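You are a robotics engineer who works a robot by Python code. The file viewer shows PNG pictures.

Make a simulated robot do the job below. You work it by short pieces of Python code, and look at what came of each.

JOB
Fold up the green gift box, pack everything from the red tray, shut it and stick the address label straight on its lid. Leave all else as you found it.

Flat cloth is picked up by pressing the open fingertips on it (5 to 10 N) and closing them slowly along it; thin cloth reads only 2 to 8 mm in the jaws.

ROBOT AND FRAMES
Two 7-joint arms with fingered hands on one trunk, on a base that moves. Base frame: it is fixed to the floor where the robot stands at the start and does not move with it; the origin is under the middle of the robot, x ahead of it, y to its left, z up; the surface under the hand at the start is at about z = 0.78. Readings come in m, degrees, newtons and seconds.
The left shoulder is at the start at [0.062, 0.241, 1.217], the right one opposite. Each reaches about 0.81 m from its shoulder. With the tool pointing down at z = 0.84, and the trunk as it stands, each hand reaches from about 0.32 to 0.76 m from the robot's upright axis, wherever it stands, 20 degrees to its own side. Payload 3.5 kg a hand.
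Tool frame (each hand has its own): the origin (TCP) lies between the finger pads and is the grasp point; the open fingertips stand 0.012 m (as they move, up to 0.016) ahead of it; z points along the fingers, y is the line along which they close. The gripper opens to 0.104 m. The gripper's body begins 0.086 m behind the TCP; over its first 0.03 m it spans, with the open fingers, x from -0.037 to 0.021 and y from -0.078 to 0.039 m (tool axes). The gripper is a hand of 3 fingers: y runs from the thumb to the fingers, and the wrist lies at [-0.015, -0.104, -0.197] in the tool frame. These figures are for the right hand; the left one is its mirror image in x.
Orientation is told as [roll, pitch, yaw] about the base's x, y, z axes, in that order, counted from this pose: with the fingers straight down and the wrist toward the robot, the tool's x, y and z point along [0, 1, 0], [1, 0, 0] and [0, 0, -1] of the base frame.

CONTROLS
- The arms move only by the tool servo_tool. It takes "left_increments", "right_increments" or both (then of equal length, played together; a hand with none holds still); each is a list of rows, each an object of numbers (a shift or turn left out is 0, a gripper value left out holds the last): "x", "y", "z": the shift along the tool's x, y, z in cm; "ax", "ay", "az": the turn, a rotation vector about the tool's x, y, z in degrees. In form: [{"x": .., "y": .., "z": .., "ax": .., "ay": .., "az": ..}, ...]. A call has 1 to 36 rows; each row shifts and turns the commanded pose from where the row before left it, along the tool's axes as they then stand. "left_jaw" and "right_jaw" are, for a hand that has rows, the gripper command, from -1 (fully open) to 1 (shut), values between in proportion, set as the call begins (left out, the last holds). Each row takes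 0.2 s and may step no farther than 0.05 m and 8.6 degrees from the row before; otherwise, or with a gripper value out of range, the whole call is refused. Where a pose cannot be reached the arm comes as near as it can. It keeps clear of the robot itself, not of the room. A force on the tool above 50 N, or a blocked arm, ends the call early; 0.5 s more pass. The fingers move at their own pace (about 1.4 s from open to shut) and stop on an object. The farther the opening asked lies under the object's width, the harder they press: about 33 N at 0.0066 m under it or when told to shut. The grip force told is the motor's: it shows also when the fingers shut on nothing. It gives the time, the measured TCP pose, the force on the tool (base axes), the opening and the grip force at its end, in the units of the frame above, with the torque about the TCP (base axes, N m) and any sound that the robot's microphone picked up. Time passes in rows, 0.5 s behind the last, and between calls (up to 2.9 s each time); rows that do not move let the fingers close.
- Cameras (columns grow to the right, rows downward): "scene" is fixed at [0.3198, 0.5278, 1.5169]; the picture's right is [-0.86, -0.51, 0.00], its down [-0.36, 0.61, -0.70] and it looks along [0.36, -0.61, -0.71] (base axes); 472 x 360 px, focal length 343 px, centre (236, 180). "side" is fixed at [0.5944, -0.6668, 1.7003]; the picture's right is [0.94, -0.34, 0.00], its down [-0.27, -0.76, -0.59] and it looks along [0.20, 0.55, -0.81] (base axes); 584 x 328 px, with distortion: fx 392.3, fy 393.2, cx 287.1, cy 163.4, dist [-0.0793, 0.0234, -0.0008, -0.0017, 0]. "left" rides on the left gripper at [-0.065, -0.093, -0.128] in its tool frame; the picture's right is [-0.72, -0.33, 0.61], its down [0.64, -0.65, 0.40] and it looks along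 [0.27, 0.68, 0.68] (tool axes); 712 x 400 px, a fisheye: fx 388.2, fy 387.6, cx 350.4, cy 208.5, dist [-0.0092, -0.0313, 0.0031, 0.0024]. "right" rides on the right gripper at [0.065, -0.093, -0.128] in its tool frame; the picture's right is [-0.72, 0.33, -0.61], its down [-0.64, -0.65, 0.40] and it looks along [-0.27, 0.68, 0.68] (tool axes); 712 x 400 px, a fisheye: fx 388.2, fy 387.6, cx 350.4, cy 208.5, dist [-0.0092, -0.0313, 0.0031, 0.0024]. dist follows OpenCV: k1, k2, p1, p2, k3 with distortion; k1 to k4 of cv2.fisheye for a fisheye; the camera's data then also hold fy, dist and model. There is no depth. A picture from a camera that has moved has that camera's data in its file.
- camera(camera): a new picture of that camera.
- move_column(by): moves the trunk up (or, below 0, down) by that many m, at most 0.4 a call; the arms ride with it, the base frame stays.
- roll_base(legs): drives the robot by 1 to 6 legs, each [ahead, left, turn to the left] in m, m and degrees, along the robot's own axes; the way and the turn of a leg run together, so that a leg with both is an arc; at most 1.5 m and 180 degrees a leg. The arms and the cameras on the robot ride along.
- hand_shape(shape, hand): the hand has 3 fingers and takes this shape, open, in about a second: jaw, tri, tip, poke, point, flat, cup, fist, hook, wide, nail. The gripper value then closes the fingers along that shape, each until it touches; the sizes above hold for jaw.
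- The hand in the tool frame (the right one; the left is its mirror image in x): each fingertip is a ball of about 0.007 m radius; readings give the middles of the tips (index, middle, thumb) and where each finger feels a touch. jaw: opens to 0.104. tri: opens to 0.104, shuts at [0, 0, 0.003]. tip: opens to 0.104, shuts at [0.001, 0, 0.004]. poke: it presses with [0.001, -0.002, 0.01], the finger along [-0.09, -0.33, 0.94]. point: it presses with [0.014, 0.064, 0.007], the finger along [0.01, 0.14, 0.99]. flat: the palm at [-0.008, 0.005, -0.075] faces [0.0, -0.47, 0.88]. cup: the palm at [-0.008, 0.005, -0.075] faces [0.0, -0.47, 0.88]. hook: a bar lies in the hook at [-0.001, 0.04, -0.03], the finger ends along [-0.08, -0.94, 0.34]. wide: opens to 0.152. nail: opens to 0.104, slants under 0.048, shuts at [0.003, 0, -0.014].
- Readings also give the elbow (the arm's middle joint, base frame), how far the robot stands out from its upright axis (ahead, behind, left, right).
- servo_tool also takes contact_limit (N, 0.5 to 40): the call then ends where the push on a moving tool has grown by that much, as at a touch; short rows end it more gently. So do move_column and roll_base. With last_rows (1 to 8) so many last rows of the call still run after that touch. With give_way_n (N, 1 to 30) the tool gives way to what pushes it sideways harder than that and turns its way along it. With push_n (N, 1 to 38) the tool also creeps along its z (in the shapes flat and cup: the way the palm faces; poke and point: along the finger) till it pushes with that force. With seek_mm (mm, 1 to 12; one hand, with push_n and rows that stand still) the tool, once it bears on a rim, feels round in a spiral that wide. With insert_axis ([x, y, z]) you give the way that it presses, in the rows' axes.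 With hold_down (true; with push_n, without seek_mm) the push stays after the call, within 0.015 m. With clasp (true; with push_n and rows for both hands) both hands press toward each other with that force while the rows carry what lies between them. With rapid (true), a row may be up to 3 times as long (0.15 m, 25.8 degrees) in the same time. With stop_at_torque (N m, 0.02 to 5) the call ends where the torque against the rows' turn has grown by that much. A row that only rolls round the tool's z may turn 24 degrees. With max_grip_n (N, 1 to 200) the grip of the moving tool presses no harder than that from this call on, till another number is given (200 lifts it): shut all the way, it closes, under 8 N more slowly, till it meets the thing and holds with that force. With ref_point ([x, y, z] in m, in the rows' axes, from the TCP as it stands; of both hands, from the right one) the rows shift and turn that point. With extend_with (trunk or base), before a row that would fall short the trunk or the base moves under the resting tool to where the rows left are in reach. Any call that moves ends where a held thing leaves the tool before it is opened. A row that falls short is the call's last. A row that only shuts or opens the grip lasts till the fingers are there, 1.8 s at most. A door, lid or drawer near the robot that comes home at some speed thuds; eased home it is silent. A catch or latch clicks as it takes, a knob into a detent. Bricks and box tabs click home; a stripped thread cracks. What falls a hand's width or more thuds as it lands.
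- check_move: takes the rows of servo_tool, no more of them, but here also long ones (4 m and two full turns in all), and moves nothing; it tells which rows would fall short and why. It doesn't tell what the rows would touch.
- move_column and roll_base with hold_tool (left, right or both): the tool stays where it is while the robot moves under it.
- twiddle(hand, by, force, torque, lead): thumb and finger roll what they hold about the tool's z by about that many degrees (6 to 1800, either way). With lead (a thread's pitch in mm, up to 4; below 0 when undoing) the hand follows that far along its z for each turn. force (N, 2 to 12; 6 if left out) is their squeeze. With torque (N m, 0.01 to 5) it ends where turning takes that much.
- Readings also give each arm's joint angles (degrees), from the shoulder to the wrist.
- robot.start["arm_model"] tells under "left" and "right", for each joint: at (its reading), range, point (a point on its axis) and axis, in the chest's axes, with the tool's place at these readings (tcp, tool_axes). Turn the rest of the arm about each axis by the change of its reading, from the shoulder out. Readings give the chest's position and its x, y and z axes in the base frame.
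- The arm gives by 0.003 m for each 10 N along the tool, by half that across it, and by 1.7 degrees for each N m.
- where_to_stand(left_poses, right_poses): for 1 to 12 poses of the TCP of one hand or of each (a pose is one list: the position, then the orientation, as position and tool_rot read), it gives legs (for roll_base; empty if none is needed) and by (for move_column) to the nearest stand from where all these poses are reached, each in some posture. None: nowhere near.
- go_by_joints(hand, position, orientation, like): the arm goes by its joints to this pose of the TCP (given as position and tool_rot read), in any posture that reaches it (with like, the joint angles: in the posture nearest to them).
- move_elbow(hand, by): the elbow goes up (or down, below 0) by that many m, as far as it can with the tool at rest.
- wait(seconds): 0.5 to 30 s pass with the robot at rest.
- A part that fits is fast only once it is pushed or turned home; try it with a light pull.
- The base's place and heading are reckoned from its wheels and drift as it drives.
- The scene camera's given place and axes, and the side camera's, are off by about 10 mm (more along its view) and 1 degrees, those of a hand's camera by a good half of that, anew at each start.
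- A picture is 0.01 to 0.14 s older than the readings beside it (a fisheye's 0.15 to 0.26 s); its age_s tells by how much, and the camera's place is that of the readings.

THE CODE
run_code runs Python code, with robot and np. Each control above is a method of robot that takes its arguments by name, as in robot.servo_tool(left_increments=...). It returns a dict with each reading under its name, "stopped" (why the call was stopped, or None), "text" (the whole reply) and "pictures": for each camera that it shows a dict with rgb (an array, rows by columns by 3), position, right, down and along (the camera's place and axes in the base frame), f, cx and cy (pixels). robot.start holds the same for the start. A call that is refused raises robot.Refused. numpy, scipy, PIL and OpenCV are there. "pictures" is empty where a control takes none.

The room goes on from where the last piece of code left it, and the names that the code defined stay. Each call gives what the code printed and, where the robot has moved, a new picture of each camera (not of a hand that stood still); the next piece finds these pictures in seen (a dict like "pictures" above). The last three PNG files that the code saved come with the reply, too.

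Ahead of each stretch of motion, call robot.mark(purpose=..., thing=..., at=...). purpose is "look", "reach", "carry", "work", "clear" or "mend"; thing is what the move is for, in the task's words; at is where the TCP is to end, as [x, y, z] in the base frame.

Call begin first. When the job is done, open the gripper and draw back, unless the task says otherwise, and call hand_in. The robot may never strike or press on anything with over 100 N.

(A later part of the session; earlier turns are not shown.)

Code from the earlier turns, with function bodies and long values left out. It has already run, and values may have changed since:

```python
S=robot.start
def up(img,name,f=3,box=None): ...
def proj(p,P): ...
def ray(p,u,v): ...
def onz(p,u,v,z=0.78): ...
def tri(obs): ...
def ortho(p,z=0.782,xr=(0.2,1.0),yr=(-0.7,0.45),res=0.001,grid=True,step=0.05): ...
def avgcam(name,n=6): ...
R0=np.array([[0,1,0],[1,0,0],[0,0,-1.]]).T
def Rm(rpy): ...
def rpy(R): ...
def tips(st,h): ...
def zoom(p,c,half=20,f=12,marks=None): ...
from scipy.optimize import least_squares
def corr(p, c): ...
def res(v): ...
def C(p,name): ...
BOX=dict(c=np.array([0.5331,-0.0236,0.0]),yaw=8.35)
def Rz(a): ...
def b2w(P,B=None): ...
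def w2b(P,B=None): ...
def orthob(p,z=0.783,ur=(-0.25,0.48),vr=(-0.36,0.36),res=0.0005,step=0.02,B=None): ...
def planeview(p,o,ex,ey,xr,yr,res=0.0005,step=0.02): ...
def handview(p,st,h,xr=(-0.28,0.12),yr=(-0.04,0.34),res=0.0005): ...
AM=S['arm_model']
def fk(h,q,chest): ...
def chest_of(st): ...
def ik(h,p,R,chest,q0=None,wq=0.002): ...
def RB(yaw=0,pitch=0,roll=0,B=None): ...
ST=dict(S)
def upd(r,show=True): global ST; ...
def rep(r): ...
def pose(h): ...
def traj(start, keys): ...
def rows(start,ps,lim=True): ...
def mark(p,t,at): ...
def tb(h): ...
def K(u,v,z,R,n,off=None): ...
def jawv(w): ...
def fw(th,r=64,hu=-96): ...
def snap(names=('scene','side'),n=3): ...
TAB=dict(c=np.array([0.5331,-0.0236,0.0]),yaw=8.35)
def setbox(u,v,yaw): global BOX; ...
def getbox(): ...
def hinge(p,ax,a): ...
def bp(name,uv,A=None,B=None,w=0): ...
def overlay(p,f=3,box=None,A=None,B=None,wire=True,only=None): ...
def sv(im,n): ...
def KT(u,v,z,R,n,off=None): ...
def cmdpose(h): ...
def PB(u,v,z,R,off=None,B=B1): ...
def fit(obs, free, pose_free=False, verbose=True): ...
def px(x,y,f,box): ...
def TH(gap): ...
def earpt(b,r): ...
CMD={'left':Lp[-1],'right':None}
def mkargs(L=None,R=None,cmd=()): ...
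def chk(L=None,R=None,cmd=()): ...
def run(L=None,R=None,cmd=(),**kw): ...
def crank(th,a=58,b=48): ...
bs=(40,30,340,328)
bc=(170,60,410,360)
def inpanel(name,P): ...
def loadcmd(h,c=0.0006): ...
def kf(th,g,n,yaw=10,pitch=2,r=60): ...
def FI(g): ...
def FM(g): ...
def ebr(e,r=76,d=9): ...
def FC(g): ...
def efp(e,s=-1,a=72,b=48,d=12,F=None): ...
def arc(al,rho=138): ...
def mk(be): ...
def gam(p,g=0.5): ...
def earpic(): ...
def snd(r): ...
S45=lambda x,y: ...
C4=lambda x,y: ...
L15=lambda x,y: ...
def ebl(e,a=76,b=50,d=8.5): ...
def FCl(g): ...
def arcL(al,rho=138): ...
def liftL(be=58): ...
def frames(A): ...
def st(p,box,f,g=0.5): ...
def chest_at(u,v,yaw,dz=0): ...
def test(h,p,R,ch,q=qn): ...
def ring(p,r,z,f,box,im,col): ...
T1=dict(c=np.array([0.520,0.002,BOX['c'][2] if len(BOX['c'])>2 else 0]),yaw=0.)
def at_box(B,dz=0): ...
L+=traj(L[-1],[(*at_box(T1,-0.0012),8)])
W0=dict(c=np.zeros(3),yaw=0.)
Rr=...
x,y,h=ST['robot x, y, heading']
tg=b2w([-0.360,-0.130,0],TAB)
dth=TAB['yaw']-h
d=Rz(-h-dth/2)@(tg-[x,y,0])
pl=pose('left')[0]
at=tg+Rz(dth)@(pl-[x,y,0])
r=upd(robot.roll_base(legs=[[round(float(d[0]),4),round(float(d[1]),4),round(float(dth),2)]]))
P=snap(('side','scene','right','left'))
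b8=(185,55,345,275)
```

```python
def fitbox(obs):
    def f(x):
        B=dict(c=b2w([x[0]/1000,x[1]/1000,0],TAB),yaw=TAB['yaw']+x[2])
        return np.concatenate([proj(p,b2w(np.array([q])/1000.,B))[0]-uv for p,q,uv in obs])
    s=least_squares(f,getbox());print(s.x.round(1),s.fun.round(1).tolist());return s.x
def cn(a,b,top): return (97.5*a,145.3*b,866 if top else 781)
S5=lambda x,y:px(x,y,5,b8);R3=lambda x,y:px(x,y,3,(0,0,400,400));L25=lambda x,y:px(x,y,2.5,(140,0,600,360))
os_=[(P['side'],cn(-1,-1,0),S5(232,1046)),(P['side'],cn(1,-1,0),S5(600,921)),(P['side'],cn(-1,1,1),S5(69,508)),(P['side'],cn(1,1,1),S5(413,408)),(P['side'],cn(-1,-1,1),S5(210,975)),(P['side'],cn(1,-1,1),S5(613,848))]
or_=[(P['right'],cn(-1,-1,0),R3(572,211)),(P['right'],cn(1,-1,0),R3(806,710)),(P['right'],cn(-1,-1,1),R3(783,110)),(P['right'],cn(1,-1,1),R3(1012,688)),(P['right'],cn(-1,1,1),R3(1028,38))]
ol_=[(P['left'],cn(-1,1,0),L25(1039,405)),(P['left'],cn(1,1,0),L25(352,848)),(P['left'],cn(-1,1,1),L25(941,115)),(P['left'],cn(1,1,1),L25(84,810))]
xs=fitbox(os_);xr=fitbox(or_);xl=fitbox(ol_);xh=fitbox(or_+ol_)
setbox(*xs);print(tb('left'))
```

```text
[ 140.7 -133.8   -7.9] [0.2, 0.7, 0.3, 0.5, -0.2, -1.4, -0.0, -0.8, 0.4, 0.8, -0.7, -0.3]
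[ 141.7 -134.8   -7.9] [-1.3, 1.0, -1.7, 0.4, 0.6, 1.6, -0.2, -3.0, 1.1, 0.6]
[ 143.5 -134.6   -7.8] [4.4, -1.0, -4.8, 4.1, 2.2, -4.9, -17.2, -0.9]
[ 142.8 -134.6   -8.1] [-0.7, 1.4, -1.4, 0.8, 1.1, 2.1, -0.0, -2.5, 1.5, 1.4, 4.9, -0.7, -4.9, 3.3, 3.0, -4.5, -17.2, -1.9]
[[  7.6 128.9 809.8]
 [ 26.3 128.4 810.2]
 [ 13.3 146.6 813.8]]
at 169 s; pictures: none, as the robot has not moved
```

```python
setbox(141.5,-134.3,-7.9)
P0={c:C(S['pictures'][c],c) for c in ('scene','side')}
b9=(200,75,340,150);b10=(215,230,455,328)
sv(overlay(P0['scene'],8,b9,wire=False),'a');sv(overlay(P0['side'],5,b10,wire=False),'b');sv(overlay(P['scene'],10,(235,80,340,145),wire=False),'c')
```

```text
at 169 s; pictures: a.png, b.png, c.png
```

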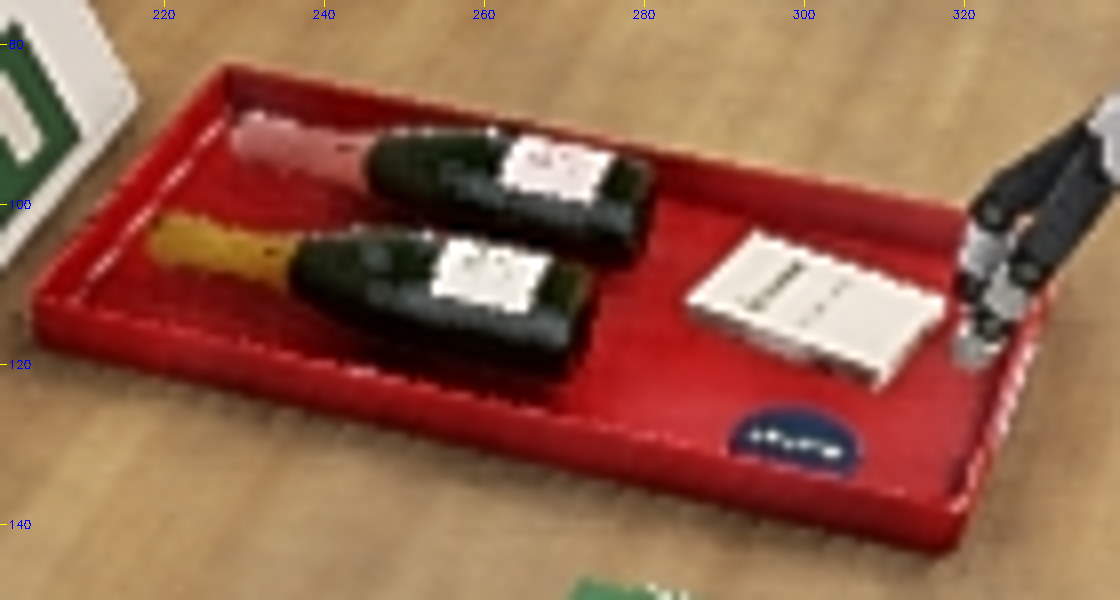

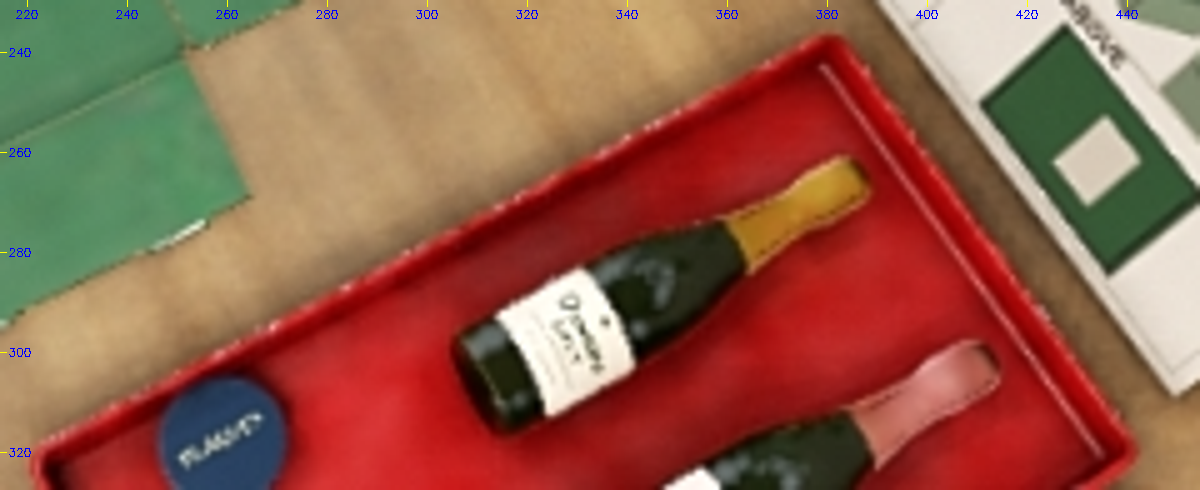

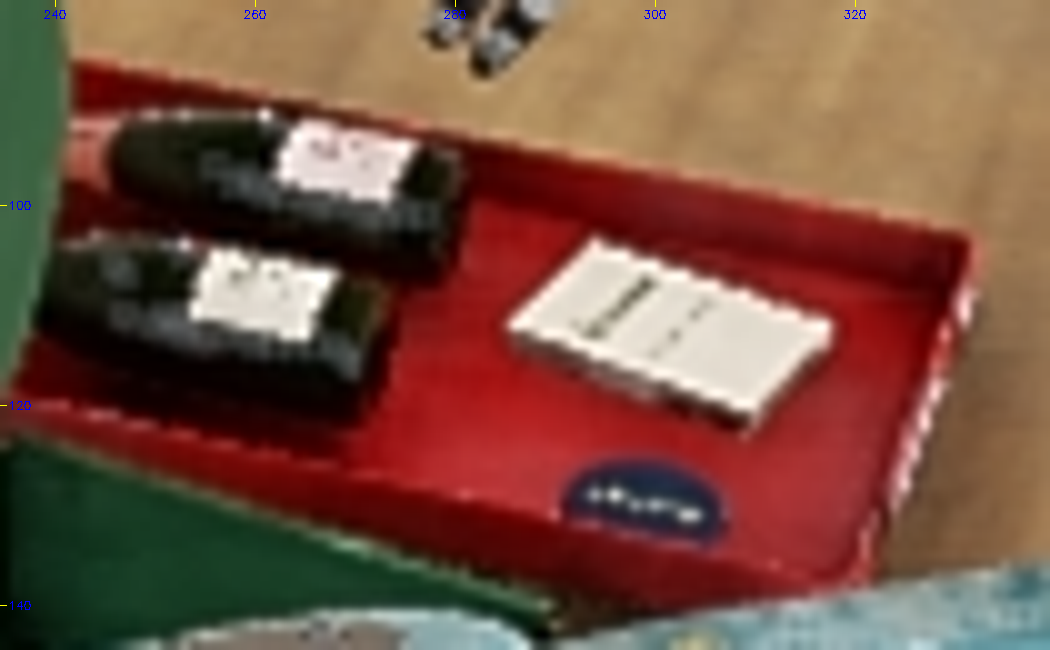

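```python
T=lambda p:(w2b(p,TAB)*1000).round(1)
C10=lambda x,y:px(x,y,10,(235,80,340,145));C8=lambda x,y:px(x,y,8,b9);S10=lambda x,y:px(x,y,5,b10)
def tri2(obs):
    s=least_squares(lambda X:np.concatenate([proj(p,X[None])[0]-uv for p,uv in obs]),b2w([0.1,-0.48,0.8],TAB));return T(s.x),s.fun.round(1)
print('book NL',tri2([(P['scene'],C10(754,419)),(P['right'],R3(17,618))]));print('book FL',tri2([(P['scene'],C10(504,325)),(P['right'],R3(267,1058))]))
print('tin text P',tri2([(P0['side'],S10(182,465)),(P['right'],R3(262,393))]),'S',tri2([(P0['side'],S10(258,418)),(P['right'],R3(345,528))]))
print('b1 label corners',tri2([(P0['side'],S10(545,416)),(P['right'],R3(543,1072))]),tri2([(P0['side'],S10(605,321)),(P['right'],R3(733,1100))]))
print('b1 top',tri2([(P0['side'],S10(858,172)),(P0['scene'],C8(148,240))]),'b2 top',tri2([(P0['side'],S10(990,358)),(P0['scene'],C8(230,138))]))
for z in (0.794,0.798): print(z,[T(onz(P['scene'],*C10(*q),z))[:2].tolist() for q in ((504,325),(596,237),(836,322),(754,419))])
for z in (0.798,0.803):
    print('tin',z,[T(onz(P['right'],*R3(*q),z))[:2].tolist() for q in ((197,470),(399,480),(285,340),(305,598))],[T(onz(P0['side'],*S10(*q),z))[:2].tolist() for q in ((159,440),(287,436),(222,377))])
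for z in (0.81,):
    print('b1',[T(onz(P0['side'],*S10(*q),z))[:2].tolist() for q in ((452,345),(505,433),(497,311),(548,418),(582,266),(636,376),(650,240),(695,335),(724,219),(750,272),(845,157),(870,190))])
    print('b2',[T(onz(P0['side'],*S10(*q),z))[:2].tolist() for q in ((700,466),(770,420),(846,410),(875,470),(980,340),(1000,375))])
```

```text
book NL (array([   7.3, -492.3,  792.7]), array([-0.9, -0.3, -0.1, -0.1]))
book FL (array([ 105.3, -516.7,  793.9]), array([-0., -0., -0., -0.]))
tin text P (array([   8.9, -418.3,  803.1]), array([ 0.9, -0.4, -0.2, -0.3])) S (array([  47. , -413.8,  795.4]), array([ 0.4, -0. , -0. , -0.1]))
b1 label corners (array([ 157.9, -480.7,  814.6]), array([ 1.1,  0.9,  0.1, -0.5])) (array([ 198.1, -462. ,  836.4]), array([ 1.1,  0.8,  0.1, -0.5]))
b1 top (array([ 349.9, -450.9,  808.6]), array([ 0.1, -0.1,  0.3,  0.1])) b2 top (array([ 350.1, -553.1,  808.3]), array([ 0.1, -0.1,  0.2,  0.1]))
0.794 [[105.1, -516.4], [88.3, -589.2], [-11.1, -563.9], [3.6, -489.9]]
0.798 [[103.8, -510.3], [87.1, -582.7], [-11.8, -557.6], [2.9, -483.9]]
tin 0.798 [[12.6, -440.1], [48.0, -394.4], [3.3, -401.4], [50.6, -435.7]] [[2.6, -402.0], [53.9, -427.4], [39.8, -390.0]]
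tin 0.803 [[12.2, -443.0], [46.7, -398.3], [3.0, -405.2], [49.3, -438.7]] [[2.4, -403.4], [53.4, -428.6], [39.4, -391.4]]
b1 [[136.9, -429.7], [138.2, -474.9], [162.8, -425.9], [158.4, -478.4], [208.2, -426.6], [202.9, -481.5], [242.8, -431.3], [236.6, -478.8], [279.0, -439.5], [275.4, -466.6], [347.8, -442.0], [348.5, -461.4]]
b2 [[206.4, -528.5], [244.9, -527.0], [277.4, -540.0], [273.3, -567.6], [350.2, -544.4], [348.3, -561.6]]
at 169 s; pictures: none, as the robot has not moved
```

```python
from scipy.spatial.transform import Rotation as Rot
def Ry(a): return Rot.from_euler('y',a,degrees=True).as_matrix()
def lidpt(s,am,v,lam,Hu=103.):
    t=np.radians(lam);return np.array([Hu-s*np.cos(t)-am*np.sin(t),v,866.7+s*np.sin(t)-am*np.cos(t)])
def flappt(sg,e,s,a,lam=95,d=8.5,Hu=103.,dl=0):
    t=np.radians(e);return lidpt(s,a*np.sin(t)-d*np.cos(t)+dl,sg*(133+a*np.cos(t)+d*np.sin(t)),lam,Hu)
def tuckpt(t,r,v,lam=95,d=8.5,Hu=103.):
    t=np.radians(t);return lidpt(188+r*np.cos(t)+d*np.sin(t),r*np.sin(t)-d*np.cos(t),v,lam,Hu)
def RS(psi,roll,rho=0): return Rz(BOX['yaw'])@Ry(-rho)@Rm([roll,0,psi])
def chest_dz(dz): c,A=chest_of(ST);return c+[0,0,dz],A
def chain(h,keys,dz,q):
    for k in keys:
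        q,e,a,pts=ik(h,k[0],k[1],chest_dz(dz),q);print('  ',q.round(0).tolist(),round(e*1000,1),round(a,1),'elbow',(w2b(pts[3])*1000).round(0))
t56=TH(56);fl=FCl(56);fr=FC(56)
for dz in (0,-0.1):
    print('dz',dz,'left')
    chain('left',[K(60,300,1040,RS(0,-60),1),K(*lidpt(140,8.5,148,95),RS(0,-70),1,t56),K(*flappt(1,0,50,45),RS(0,-70),1,fl),K(*flappt(1,100,140,50),RS(0,-70),1,fl),K(*flappt(1,100,140,50,38),RS(0,-70),1,fl),K(*tuckpt(70,50,100,38),RS(0,-65,30),1,t56),K(*tuckpt(105,35,100,18),RS(0,-65,40),1,t56)],dz,np.array([30,40,-40,80,60,-50,-20.]))
    print('right')
    chain('right',[K(*tuckpt(0,60,-60),RB(15,-30,25),1,fr),K(*tuckpt(130,58,-60),RB(15,-25,25),1,fr),K(*flappt(-1,0,110,55),RS(0,70),1,t56),K(*flappt(-1,100,140,50),RS(20,72),1,t56),K(*flappt(-1,100,140,56,38),RS(20,72,45),1,t56)],dz,np.array([50,20,-50,80,20,-80,30.]))
print('bottles')
for dz in (0,-0.06,-0.1):
  chain('right',[KT(210,-453,809,RB(90,-12,-20,TAB),1),K(45,40,811,RB(0,-12,-20),1),KT(210,-553,809,RB(90,0,-20,TAB),1),K(-12,40,811,RB(0,0,-20),1)],dz,np.array([50,35,-30,60,80,-75,-90.]));print()
```

```text
dz 0 left
   [53.0, 40.0, -16.0, 61.0, 100.0, -74.0, 5.0] 0.0 0.0 elbow [-304.  387. 1077.]
   [59.0, 19.0, -20.0, 47.0, 96.0, -61.0, 3.0] 0.0 0.0 elbow [-239.  295. 1061.]
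   [44.0, 23.0, -14.0, 53.0, 100.0, -62.0, -6.0] 0.0 0.0 elbow [-294.  309. 1010.]
   [33.0, 30.0, -14.0, 91.0, 90.0, -57.0, 25.0] 0.0 0.0 elbow [-345.  338.  995.]
   [7.0, 31.0, -6.0, 102.0, 94.0, -53.0, 11.0] 0.0 0.0 elbow [-458.  329.  957.]
   [5.0, 21.0, -2.0, 110.0, 97.0, -47.0, -16.0] 0.0 0.0 elbow [-462.  284.  935.]
   [5.0, 10.0, 4.0, 93.0, 108.0, -57.0, -48.0] 0.0 0.0 elbow [-458.  232.  920.]
right
   [49.0, 22.0, -29.0, 111.0, 29.0, -64.0, 39.0] 0.0 0.0 elbow [-186. -376. 1024.]
   [34.0, 25.0, -31.0, 122.0, 22.0, -64.0, 44.0] 0.0 0.0 elbow [-244. -395.  980.]
   [38.0, 17.0, 3.0, 73.0, 75.0, -60.0, 16.0] 0.0 0.0 elbow [-224. -370.  985.]
   [42.0, 16.0, -3.0, 73.0, 84.0, -73.0, 14.0] 0.0 0.0 elbow [-206. -359.  997.]
   [10.0, 7.0, 8.0, 96.0, 95.0, -66.0, -43.0] 0.0 0.0 elbow [-354. -338.  921.]
dz -0.1 left
   [64.0, 44.0, -19.0, 64.0, 100.0, -78.0, 17.0] 0.0 0.0 elbow [-292.  400. 1020.]
   [65.0, 24.0, -24.0, 58.0, 94.0, -63.0, 20.0] 0.0 0.0 elbow [-233.  318.  992.]
   [46.0, 30.0, -18.0, 70.0, 98.0, -61.0, 13.0] 0.0 0.0 elbow [-299.  341.  930.]
   [44.0, 36.0, -17.0, 98.0, 90.0, -59.0, 41.0] 0.0 0.0 elbow [-319.  367.  938.]
   [12.0, 40.0, -6.0, 115.0, 92.0, -52.0, 32.0] 0.0 0.0 elbow [-442.  372.  889.]
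   [13.0, 33.0, -4.0, 123.0, 88.0, -42.0, 11.0] 0.0 0.0 elbow [-433.  341.  867.]
   [6.0, 19.0, 1.0, 111.0, 102.0, -48.0, -26.0] 0.0 0.0 elbow [-456.  274.  832.]
right
   [64.0, 20.0, -27.0, 109.0, 36.0, -76.0, 41.0] 0.0 0.0 elbow [-141. -361.  983.]
   [51.0, 25.0, -31.0, 125.0, 31.0, -78.0, 50.0] 0.0 0.0 elbow [-182. -389.  934.]
   [44.0, 21.0, 1.0, 83.0, 70.0, -66.0, 33.0] 0.0 0.0 elbow [-202. -386.  911.]
   [50.0, 19.0, -5.0, 81.0, 83.0, -76.0, 29.0] 0.0 0.0 elbow [-180. -370.  928.]
   [15.0, 12.0, 6.0, 111.0, 89.0, -64.0, -21.0] 0.0 0.0 elbow [-330. -357.  830.]
bottles
   [49.0, 31.0, -23.0, 41.0, 92.0, -77.0, -117.0] 0.0 0.0 elbow [-191. -422. 1041.]
   [46.0, -23.0, -52.0, 45.0, 146.0, 80.0, -118.0] 0.0 0.0 elbow [-243. -141. 1020.]
   [67.0, 38.0, -69.0, 22.0, 124.0, -71.0, -131.0] 0.0 0.0 elbow [-162. -438. 1102.]
   [62.0, -14.0, -86.0, 58.0, 15.0, -94.0, 75.0] 0.0 0.0 elbow [-186. -172. 1056.]

   [48.0, 37.0, -23.0, 55.0, 93.0, -79.0, -105.0] 0.0 0.0 elbow [-201. -448.  989.]
   [57.0, -15.0, -70.0, 58.0, -11.0, -94.0, 65.0] 0.0 0.0 elbow [-197. -168.  985.]
   [54.0, 35.0, -9.0, 43.0, 71.0, -89.0, -116.0] 0.0 0.0 elbow [-183. -444. 1010.]
   [50.0, -17.0, -60.0, 67.0, -12.0, -103.0, 55.0] 0.0 0.0 elbow [-218. -165.  965.]

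   [50.0, 39.0, -23.0, 61.0, 95.0, -80.0, -98.0] 0.0 0.0 elbow [-201. -460.  960.]
   [60.0, -15.0, -68.0, 64.0, -9.0, -99.0, 62.0] 0.0 0.0 elbow [-186. -171.  957.]
   [55.0, 37.0, -10.0, 50.0, 73.0, -93.0, -110.0] 0.0 0.0 elbow [-185. -454.  977.]
   [54.0, -17.0, -60.0, 72.0, -9.0, -109.0, 53.0] 0.0 0.0 elbow [-205. -164.  938.]
at 169 s; pictures: none, as the robot has not moved
```

```python
import inspect
P=snap(('scene','side','right'))
sv(overlay(P['side'],2.2,wire=False),'a');sv(overlay(P['scene'],2.5,wire=False),'b');sv(overlay(P['right'],1.8,wire=False),'c')
print(robot.start['text'][:3000])
for h in('left','right'):
    p,R=pose(h);print(h,(w2b(p)*1000).round(1),ST[h+'_tool_rot'],tb(h))
```

```text
t: 0.0
left_position: [0.378, 0.1648, 0.9341]
left_tool_rot: [-0.1, 0.2, 0.0]
left_contact_force: [-0.6, -0.9, -0.4]
left_wrist_torque: [0.02, 0.03, 0.04]
left_grip_width: 0.104
left_gripper_force: 0.0
left_shape: jaw
left_fingertips: [[-0.0062, 0.0573, 0.0028], [0.0111, 0.0587, 0.0034], [0.0004, -0.0599, 0.0018]]
left_joint angles: [11.8, 7.5, -20.4, 143.8, -4.9, -111.4, 19.4]
left_elbow: [0.1171, 0.269, 0.9216]
right_position: [0.4487, -0.2503, 1.0008]
right_tool_rot: [0.0, 0.0, -0.1]
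right_contact_force: [-0.5, 0.1, -0.2]
right_wrist_torque: [0.01, -0.01, 0.01]
right_grip_width: 0.1038
right_gripper_force: 0.0
right_shape: jaw
right_fingertips: [[0.0066, 0.0579, 0.0034], [-0.0112, 0.059, 0.004], [0.0001, -0.0587, 0.0019]]
right_joint angles: [30.9, 22.6, -6.6, 133.2, 22.5, -115.1, 22.0]
right_elbow: [0.2014, -0.3508, 0.9741]
trunk travel left (down, up): [-0.314, 0.441]
robot x, y, heading: [0.0017, 0.0023, 0.1]
stands out: [0.525, 0.24, 0.334, 0.418]
chest position: [0.0428, 0.0002, 1.2187]
chest axes: [[0.9932, 0.0, -0.1167], [0.0, 1.0, 0.0], [0.1167, 0.0, 0.9932]]
left [ 12.3 146.1 814.4] [0.1, 5.7, -82.7] [[  6.7 129.3 809.8]
 [ 25.4 128.8 810.2]
 [ 12.3 147.  813.8]]
right [  10.4 -341.   954.8] [-27.8, -9.7, 97.8] [[   1.1 -293.   957.1]
 [  16.3 -292.   965.3]
 [  18.7 -389.5  943.6]]
at 169 s; pictures: a.png, b.png, c.png
```

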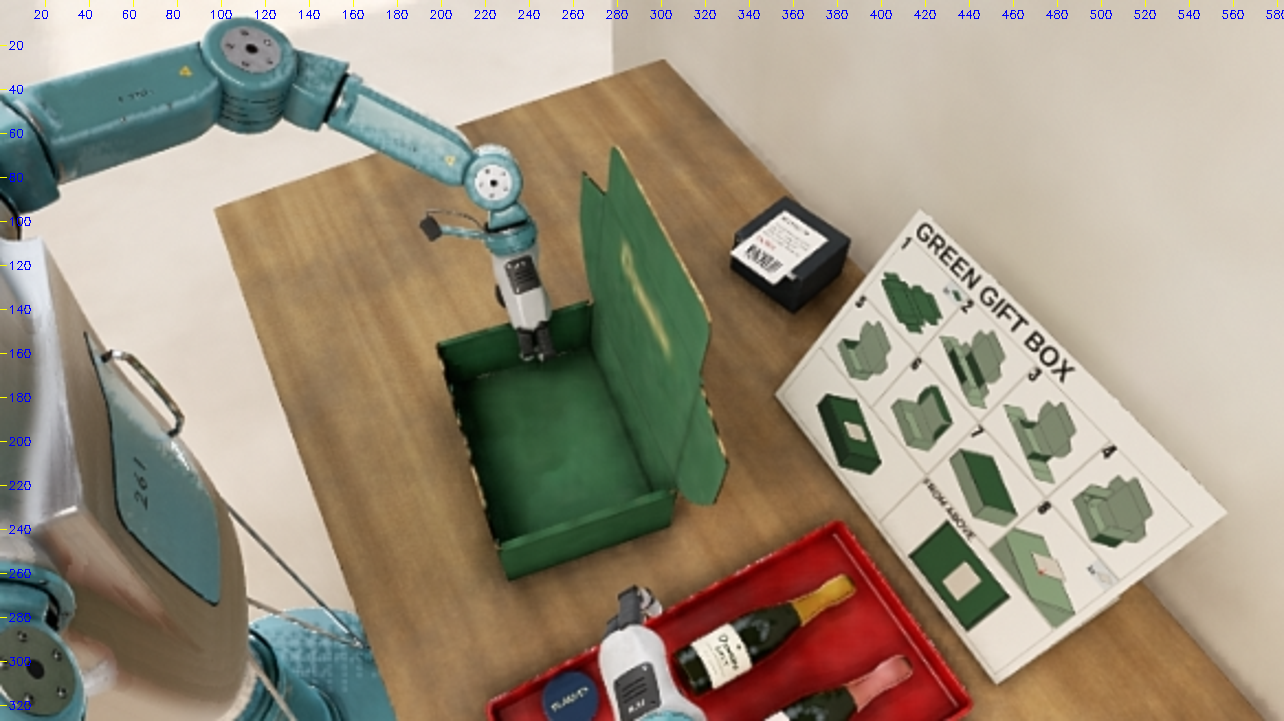

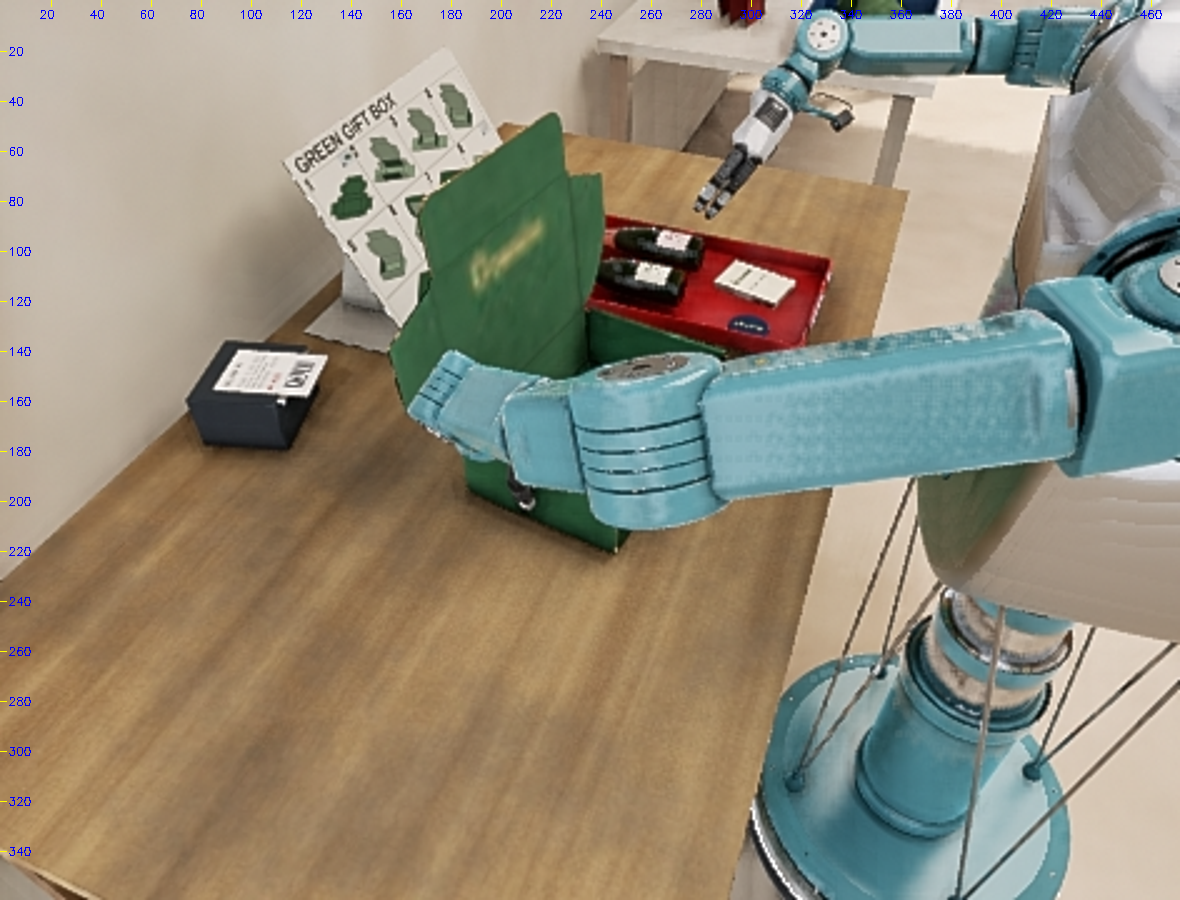

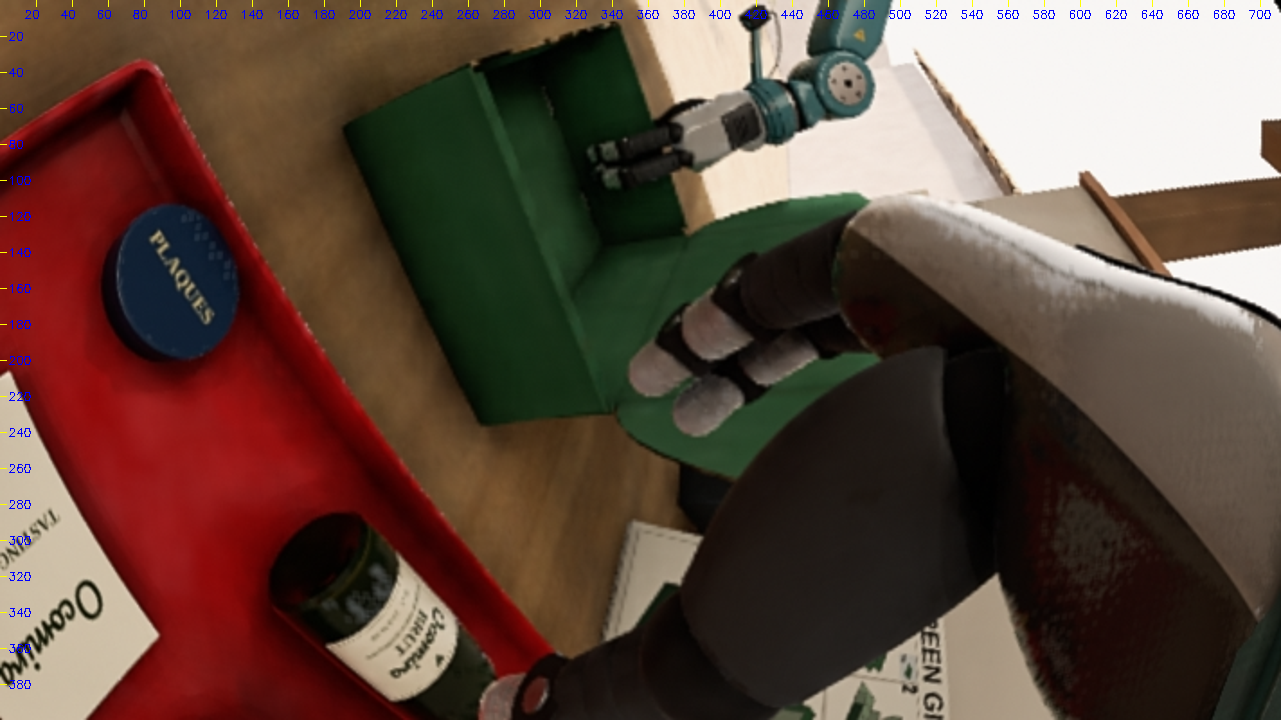

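```python
print(AM['left']['range'])
pl,Rl=pose('left')
k1=[K(12,140,816,Rl,3),K(12,140,816,Rl,1)]
k2=[K(8,141,890,Rl,4),K(-5,215,935,RB(-70,0,10),5)]
tl=traj(pose('left'),k1+k2);chk(tl,None)
q0=np.array(ST['left_joint angles']);chain('left',k1+k2,0,q0)
k3=[K(20,270,1000,RB(-35,0,-25),7),K(60,300,1040,RS(0,-60),7)]
print('cont');chain('left',k2+k3,0,q0)
print('normal');chain('left',k3[::-1]+k2[::-1],0,np.array([53,40,-16,61,100,-74,5.]))
tl=traj(pose('left'),k1+k2+k3);chk(tl,None)
```

```text
[[-66.0, 170.0], [-23.0, 147.0], [-147.0, 147.0], [2.0, 144.0], [-164.0, 164.0], [-115.0, 115.0], [-172.0, 172.0]]
check: every row is in reach
   [84.0, 27.0, -109.0, 63.0, -55.0, 49.0, 107.0] 0.0 0.0 elbow [-214.  323. 1148.]
   [82.0, 28.0, -105.0, 63.0, -59.0, 50.0, 108.0] 0.0 0.0 elbow [-217.  324. 1141.]
   [90.0, 33.0, -102.0, 74.0, -62.0, 55.0, 117.0] 0.0 0.0 elbow [-225.  350. 1179.]
   [92.0, 55.0, -100.0, 94.0, -72.0, 43.0, 127.0] 0.0 0.0 elbow [-303.  427. 1197.]
cont
   [94.0, 32.0, -110.0, 74.0, -56.0, 52.0, 115.0] 0.0 0.0 elbow [-220.  346. 1195.]
   [97.0, 54.0, -106.0, 94.0, -68.0, 41.0, 126.0] 0.0 0.0 elbow [-300.  426. 1210.]
   [99.0, 51.0, -103.0, 66.0, -42.0, 60.0, 146.0] 0.0 0.0 elbow [-286.  416. 1219.]
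   [95.0, 56.0, -108.0, 60.0, -8.0, 50.0, 158.0] 0.0 0.0 elbow [-309.  432. 1203.]
normal
   [54.0, 40.0, -16.0, 61.0, 100.0, -74.0, 5.0] 0.0 0.0 elbow [-305.  387. 1077.]
   [64.0, 41.0, -34.0, 66.0, 92.0, -86.0, -22.0] 0.0 0.0 elbow [-281.  386. 1108.]
   [53.0, 45.0, -41.0, 94.0, 81.0, -72.0, -50.0] 0.0 0.0 elbow [-318.  396. 1076.]
   [62.0, 28.0, -53.0, 74.0, 82.0, -80.0, -58.0] 0.0 0.0 elbow [-248.  326. 1076.]
Traceback (most recent call last):
  File "code117", line 11, in <module>
    tl=traj(pose('left'),k1+k2+k3);chk(tl,None)
                                   ~~~^^^^^^^^^
  File "code33", line 9, in chk
    r=robot.check_move(**mkargs(L,R,cmd));t=r['text'];print('check:',t.split('\n')[0] if 'fall short' not in t else t);return 'fall short' not in t
                         ~~~~~~^^^^^^^^^
  File "code33", line 6, in mkargs
    if ps: ps=list(ps)+[ps[-1]]*(n-len(ps));a[h+'_increments']=rows(CMD[h] if h in cmd else pose(h),ps)
                                                               ~~~~^^^^^^^^^^^^^^^^^^^^^^^^^^^^^^^^^^^^
  File "code11", line 35, in rows
    if lim: assert np.linalg.norm(d)<=4.99 and np.linalg.norm(w)<=8.58,('step too big',len(out),np.linalg.norm(d),np.linalg.norm(w))
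                   ^^^^^^^^^^^^^^^^^^^^^^^^^^^^^^^^^^^^^^^^^^^^^^^^^^^
AssertionError: ('step too big', 22, np.float64(1.1339602351671811), np.float64(8.609101267463844))
at 169 s; pictures: scene, side
```

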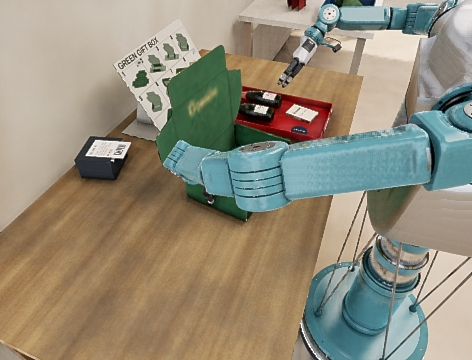

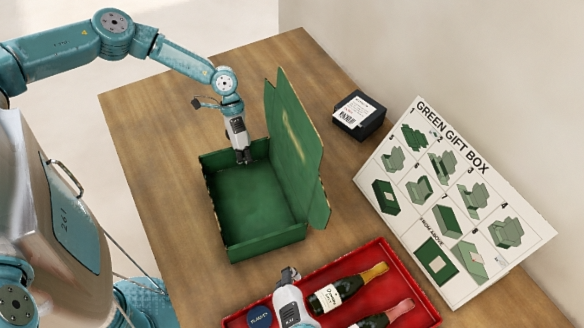

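```python
pl,Rl=pose('left')
k1=[K(12,141,817,Rl,3),K(12,141,818,Rl,1)]
k2=[K(8,142,890,Rl,4),K(-15,225,950,RB(-70,0,10),6)]
tl=traj(pose('left'),k1+k2)
mark('clear','green gift box',tl[-1][0])
r=run(tl,None,left_jaw=jawv(36));snd(r)
```

```text
t 171.9 stopped None
  left box [-14.5 223.5 949. ] rot [  9.7  -0.3 -70. ] F [-0.8 -0.1  0.1] T [0.0, -0.03, 0.01] w 0.0369 0.0 q [108, 54, -120, 96, -59, 37, 122]
  right box [  10.8 -340.9  954.8] rot [-27.8  -9.7  97.4] F [-0.5  0.1  0.2] T [-0.02, 0.02, -0.02] w 0.0832 0.0 q [25, 73, -24, 102, 117, -54, -95]
   left joints allow a turn about the tool's z of : [320.0, -10.0]
other: []
at 172 s; pictures: scene, left, side
```

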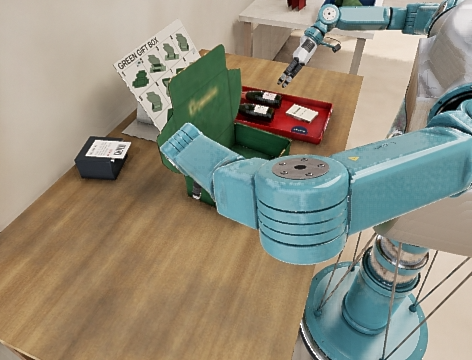

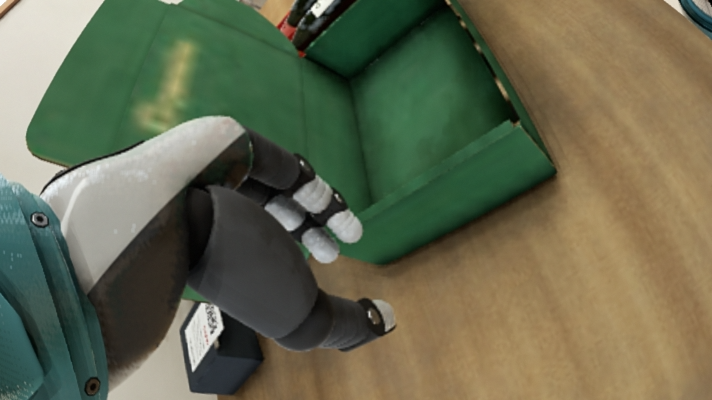

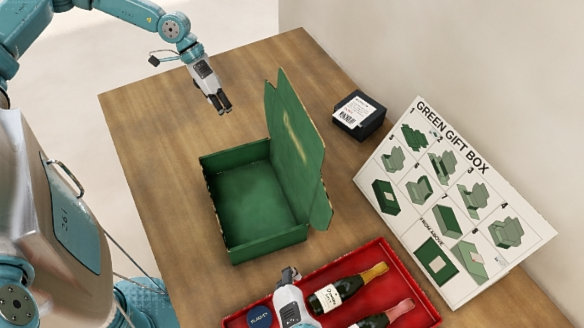

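```python
q0=np.array(ST['left_joint angles'],float)
ch=chest_of(ST)
for tgt in [K(20,330,1030,RS(0,-60),1),K(-20,330,1020,RS(-10,-50),1),K(-40,330,1000,RS(-20,-40),1)]:
    q1,e,a,_=ik('left',tgt[0],tgt[1],ch,np.array([53,40,-16,61,100,-74,5.]));print(q1.round(),e,a)
    for s in np.linspace(0,1,9):
        p,R,pts=fk('left',q0+(q1-q0)*s,ch)
        print('  ',round(s,2),(w2b(p)*1000).round(),'wrist',(w2b(pts[5])*1000).round(),'cam',(w2b(p+R@[-.065,-.093,-.128])*1000).round(),'elb',(w2b(pts[3])*1000).round())
```

```text
[ 46.  46. -11.  66. 104. -75.   4.] 1.8222769836687503e-07 3.326789758462922e-05
   0.0 [-15. 223. 949.] wrist [ -69.  315. 1146.] cam [-128.  282. 1064.] elb [-305.  429. 1243.]
   0.12 [  60.  168. 1025.] wrist [ -50.  309. 1159.] cam [ -83.  242. 1083.] elb [-297.  424. 1223.]
   0.25 [ 128.  176. 1102.] wrist [ -36.  311. 1171.] cam [ -37.  221. 1114.] elb [-292.  421. 1202.]
   0.38 [ 175.  235. 1144.] wrist [ -27.  323. 1180.] cam [   4.  228. 1144.] elb [-291.  417. 1179.]
   0.5 [ 192.  309. 1132.] wrist [ -23.  346. 1183.] cam [  31.  257. 1159.] elb [-293.  414. 1157.]
   0.62 [ 176.  358. 1082.] wrist [ -25.  378. 1179.] cam [  37.  294. 1158.] elb [-299.  412. 1134.]
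   0.75 [ 135.  366. 1030.] wrist [ -35.  418. 1166.] cam [  20.  328. 1150.] elb [-309.  409. 1111.]
   0.88 [  81.  346. 1009.] wrist [ -54.  462. 1145.] cam [ -17.  362. 1148.] elb [-323.  407. 1090.]
   1.0 [  20.  330. 1030.] wrist [ -85.  508. 1116.] cam [ -73.  408. 1150.] elb [-341.  406. 1069.]
[ 45.  51. -15.  71. 105. -81.  -3.] 2.1697334811539875e-07 3.147927019630226e-05
   0.0 [-15. 223. 949.] wrist [ -69.  315. 1146.] cam [-128.  282. 1064.] elb [-305.  429. 1243.]
   0.12 [  58.  171. 1022.] wrist [ -54.  311. 1156.] cam [ -86.  244. 1079.] elb [-300.  426. 1222.]
   0.25 [ 124.  184. 1094.] wrist [ -43.  314. 1166.] cam [ -41.  226. 1106.] elb [-298.  424. 1201.]
   0.38 [ 169.  247. 1129.] wrist [ -36.  328. 1173.] cam [  -2.  236. 1131.] elb [-299.  423. 1179.]
   0.5 [ 179.  322. 1113.] wrist [ -33.  350. 1176.] cam [  21.  265. 1142.] elb [-303.  422. 1158.]
   0.62 [ 156.  370. 1061.] wrist [ -37.  381. 1174.] cam [  21.  299. 1139.] elb [-311.  421. 1137.]
   0.75 [ 107.  375. 1011.] wrist [ -47.  419. 1167.] cam [  -2.  328. 1135.] elb [-323.  421. 1117.]
   0.88 [ 46. 351. 995.] wrist [ -66.  462. 1154.] cam [ -44.  358. 1140.] elb [-338.  420. 1098.]
   1.0 [ -20.  330. 1020.] wrist [ -95.  507. 1135.] cam [-102.  402. 1152.] elb [-356.  420. 1081.]
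[ 47.  53. -20.  73. 103. -84. -12.] 1.8660703493176087e-07 7.263265573441625e-05
   0.0 [-15. 223. 949.] wrist [ -69.  315. 1146.] cam [-128.  282. 1064.] elb [-305.  429. 1243.]
   0.12 [  58.  174. 1019.] wrist [ -55.  312. 1154.] cam [ -86.  247. 1076.] elb [-301.  427. 1222.]
   0.25 [ 124.  190. 1088.] wrist [ -45.  316. 1163.] cam [ -42.  231. 1099.] elb [-300.  426. 1202.]
   0.38 [ 167.  256. 1119.] wrist [ -39.  329. 1169.] cam [  -4.  242. 1119.] elb [-302.  425. 1181.]
   0.5 [ 174.  331. 1099.] wrist [ -37.  350. 1172.] cam [  16.  270. 1126.] elb [-307.  424. 1161.]
   0.62 [ 146.  379. 1046.] wrist [ -40.  379. 1171.] cam [  13.  301. 1120.] elb [-315.  424. 1141.]
   0.75 [ 92. 382. 995.] wrist [ -49.  414. 1165.] cam [ -15.  326. 1116.] elb [-326.  424. 1123.]
   0.88 [ 27. 356. 977.] wrist [ -66.  454. 1155.] cam [ -59.  352. 1124.] elb [-340.  425. 1105.]
   1.0 [ -40.  330. 1000.] wrist [ -91.  496. 1141.] cam [-116.  392. 1140.] elb [-357.  425. 1089.]
at 172 s; pictures: none, as the robot has not moved
```

```python
pl,Rl=pose('left')
kk=K(-40,345,975,RB(-58,0,8),5)
qa,e,a,_=ik('left',kk[0],kk[1],ch,q0);print(qa.round(),e,a)
tgt=K(-10,370,1010,RS(0,-55),1)
q1,e,a,_=ik('left',tgt[0],tgt[1],ch,np.array([53,40,-16,61,100,-74,5.]));print(q1.round(),e,a)
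for s in np.linspace(0,1,9):
    p,R,pts=fk('left',qa+(q1-qa)*s,ch)
    print('  ',round(s,2),(w2b(p)*1000).round(),'wrist',(w2b(pts[5])*1000).round(),'cam',(w2b(p+R@[-.065,-.093,-.128])*1000).round(),'elb',(w2b(pts[3])*1000).round())
tl=traj(pose('left'),[kk]);chk(tl,None)
```

```text
[ 106.   70. -110.   92.  -60.   49.  120.] 1.2316427836700459e-07 3.724418533590291e-05
[ 41.  51.  -9.  65. 105. -77.  -2.] 2.499133869794758e-07 5.402572482690956e-05
   0.0 [-40. 345. 975.] wrist [-106.  427. 1173.] cam [-159.  380. 1093.] elb [-378.  463. 1228.]
   0.12 [  45.  300. 1052.] wrist [ -88.  422. 1185.] cam [-109.  351. 1108.] elb [-364.  459. 1216.]
   0.25 [ 110.  312. 1131.] wrist [ -75.  422. 1193.] cam [ -59.  334. 1134.] elb [-352.  454. 1202.]
   0.38 [ 150.  369. 1173.] wrist [ -65.  426. 1197.] cam [ -18.  339. 1159.] elb [-344.  449. 1184.]
   0.5 [ 160.  437. 1157.] wrist [ -61.  438. 1194.] cam [   7.  360. 1168.] elb [-339.  443. 1164.]
   0.62 [ 142.  474. 1096.] wrist [ -63.  456. 1185.] cam [  11.  383. 1159.] elb [-339.  438. 1143.]
   0.75 [ 103.  461. 1029.] wrist [ -71.  480. 1168.] cam [  -7.  398. 1144.] elb [-343.  432. 1120.]
   0.88 [ 51. 414. 996.] wrist [ -88.  509. 1143.] cam [ -46.  411. 1137.] elb [-351.  426. 1097.]
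   1.0 [ -10.  370. 1010.] wrist [-115.  540. 1111.] cam [-103.  438. 1137.] elb [-365.  420. 1074.]
check: every row is in reach
at 172 s; pictures: scene, side
```

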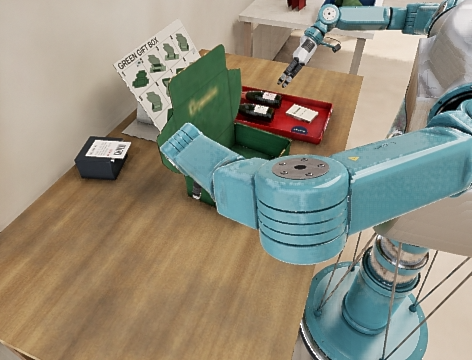

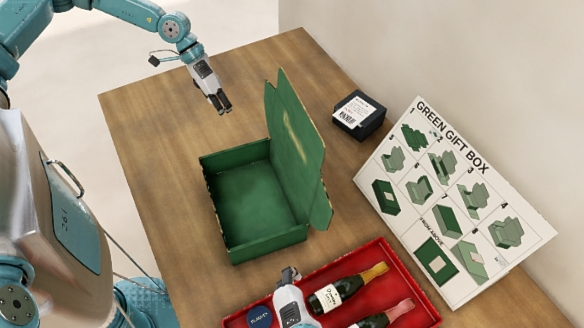

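```python
def rpy(R): return Rot.from_matrix(R@R0.T).as_euler('xyz',degrees=True).round(2).tolist()
mark('clear','green gift box',tgt[0])
r=run(tl,None)
r=upd(robot.go_by_joints(hand='left',position=tgt[0].round(4).tolist(),orientation=rpy(tgt[1]),like=q1.round(1).tolist()));snd(r)
CMD['left']=None
```

```text
t 173.2 stopped None
  left box [-39.3 345.1 975.6] rot [  8.2  -0.1 -58. ] F [ 0.3 -0.7  1.1] T [-0.01, -0.02, -0.02] w 0.0368 0.1 q [112, 70, -119, 93, -57, 46, 119]
  right box [  10.9 -340.9  954.7] rot [-27.8  -9.7  97.4] F [-1.2  0.1  0.3] T [-0.01, 0.01, -0.03] w 0.0832 0.1 q [25, 73, -24, 102, 117, -54, -95]
   left joints allow a turn about the tool's z of : [310.0, -20.0]
t 177.3 stopped None
  left box [  -8.9  370.  1010.3] rot [-54.8   0.    0.2] F [ 0.4 -1.  -0.5] T [0.01, 0.02, 0.05] w 0.0368 0.2 q [42, 51, -10, 66, 106, -76, -2]
  right box [   9.9 -340.4  953.6] rot [-27.8  -9.7  97.4] F [-0.5  0.1  1.1] T [0.0, -0.01, 0.0] w 0.0832 0.0 q [25, 73, -24, 102, 117, -54, -95]
other: []
at 177 s; pictures: scene, left, side
```

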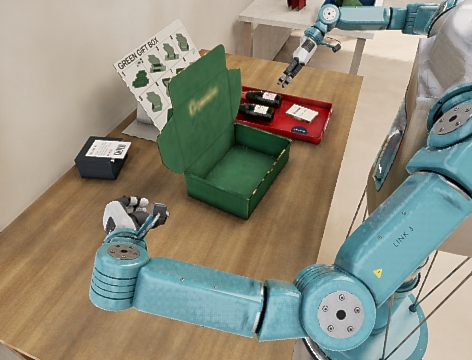

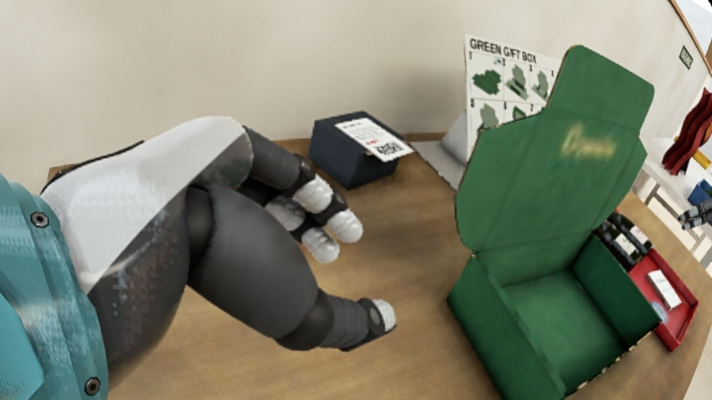

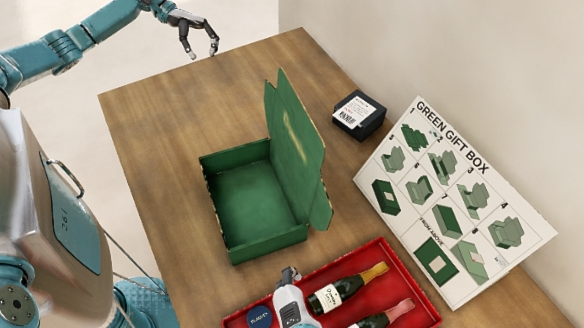

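```python
P=snap(('scene','side','left'))
sv(overlay(gam(P['side'],0.7),5,b8),'a');sv(overlay(gam(P['scene'],0.7),5,(145,35,345,230)),'b');sv(overlay(gam(P['left'],0.7),2.6,(300,20,712,400)),'c')
```

```text
at 177 s; pictures: a.png, b.png, c.png
```

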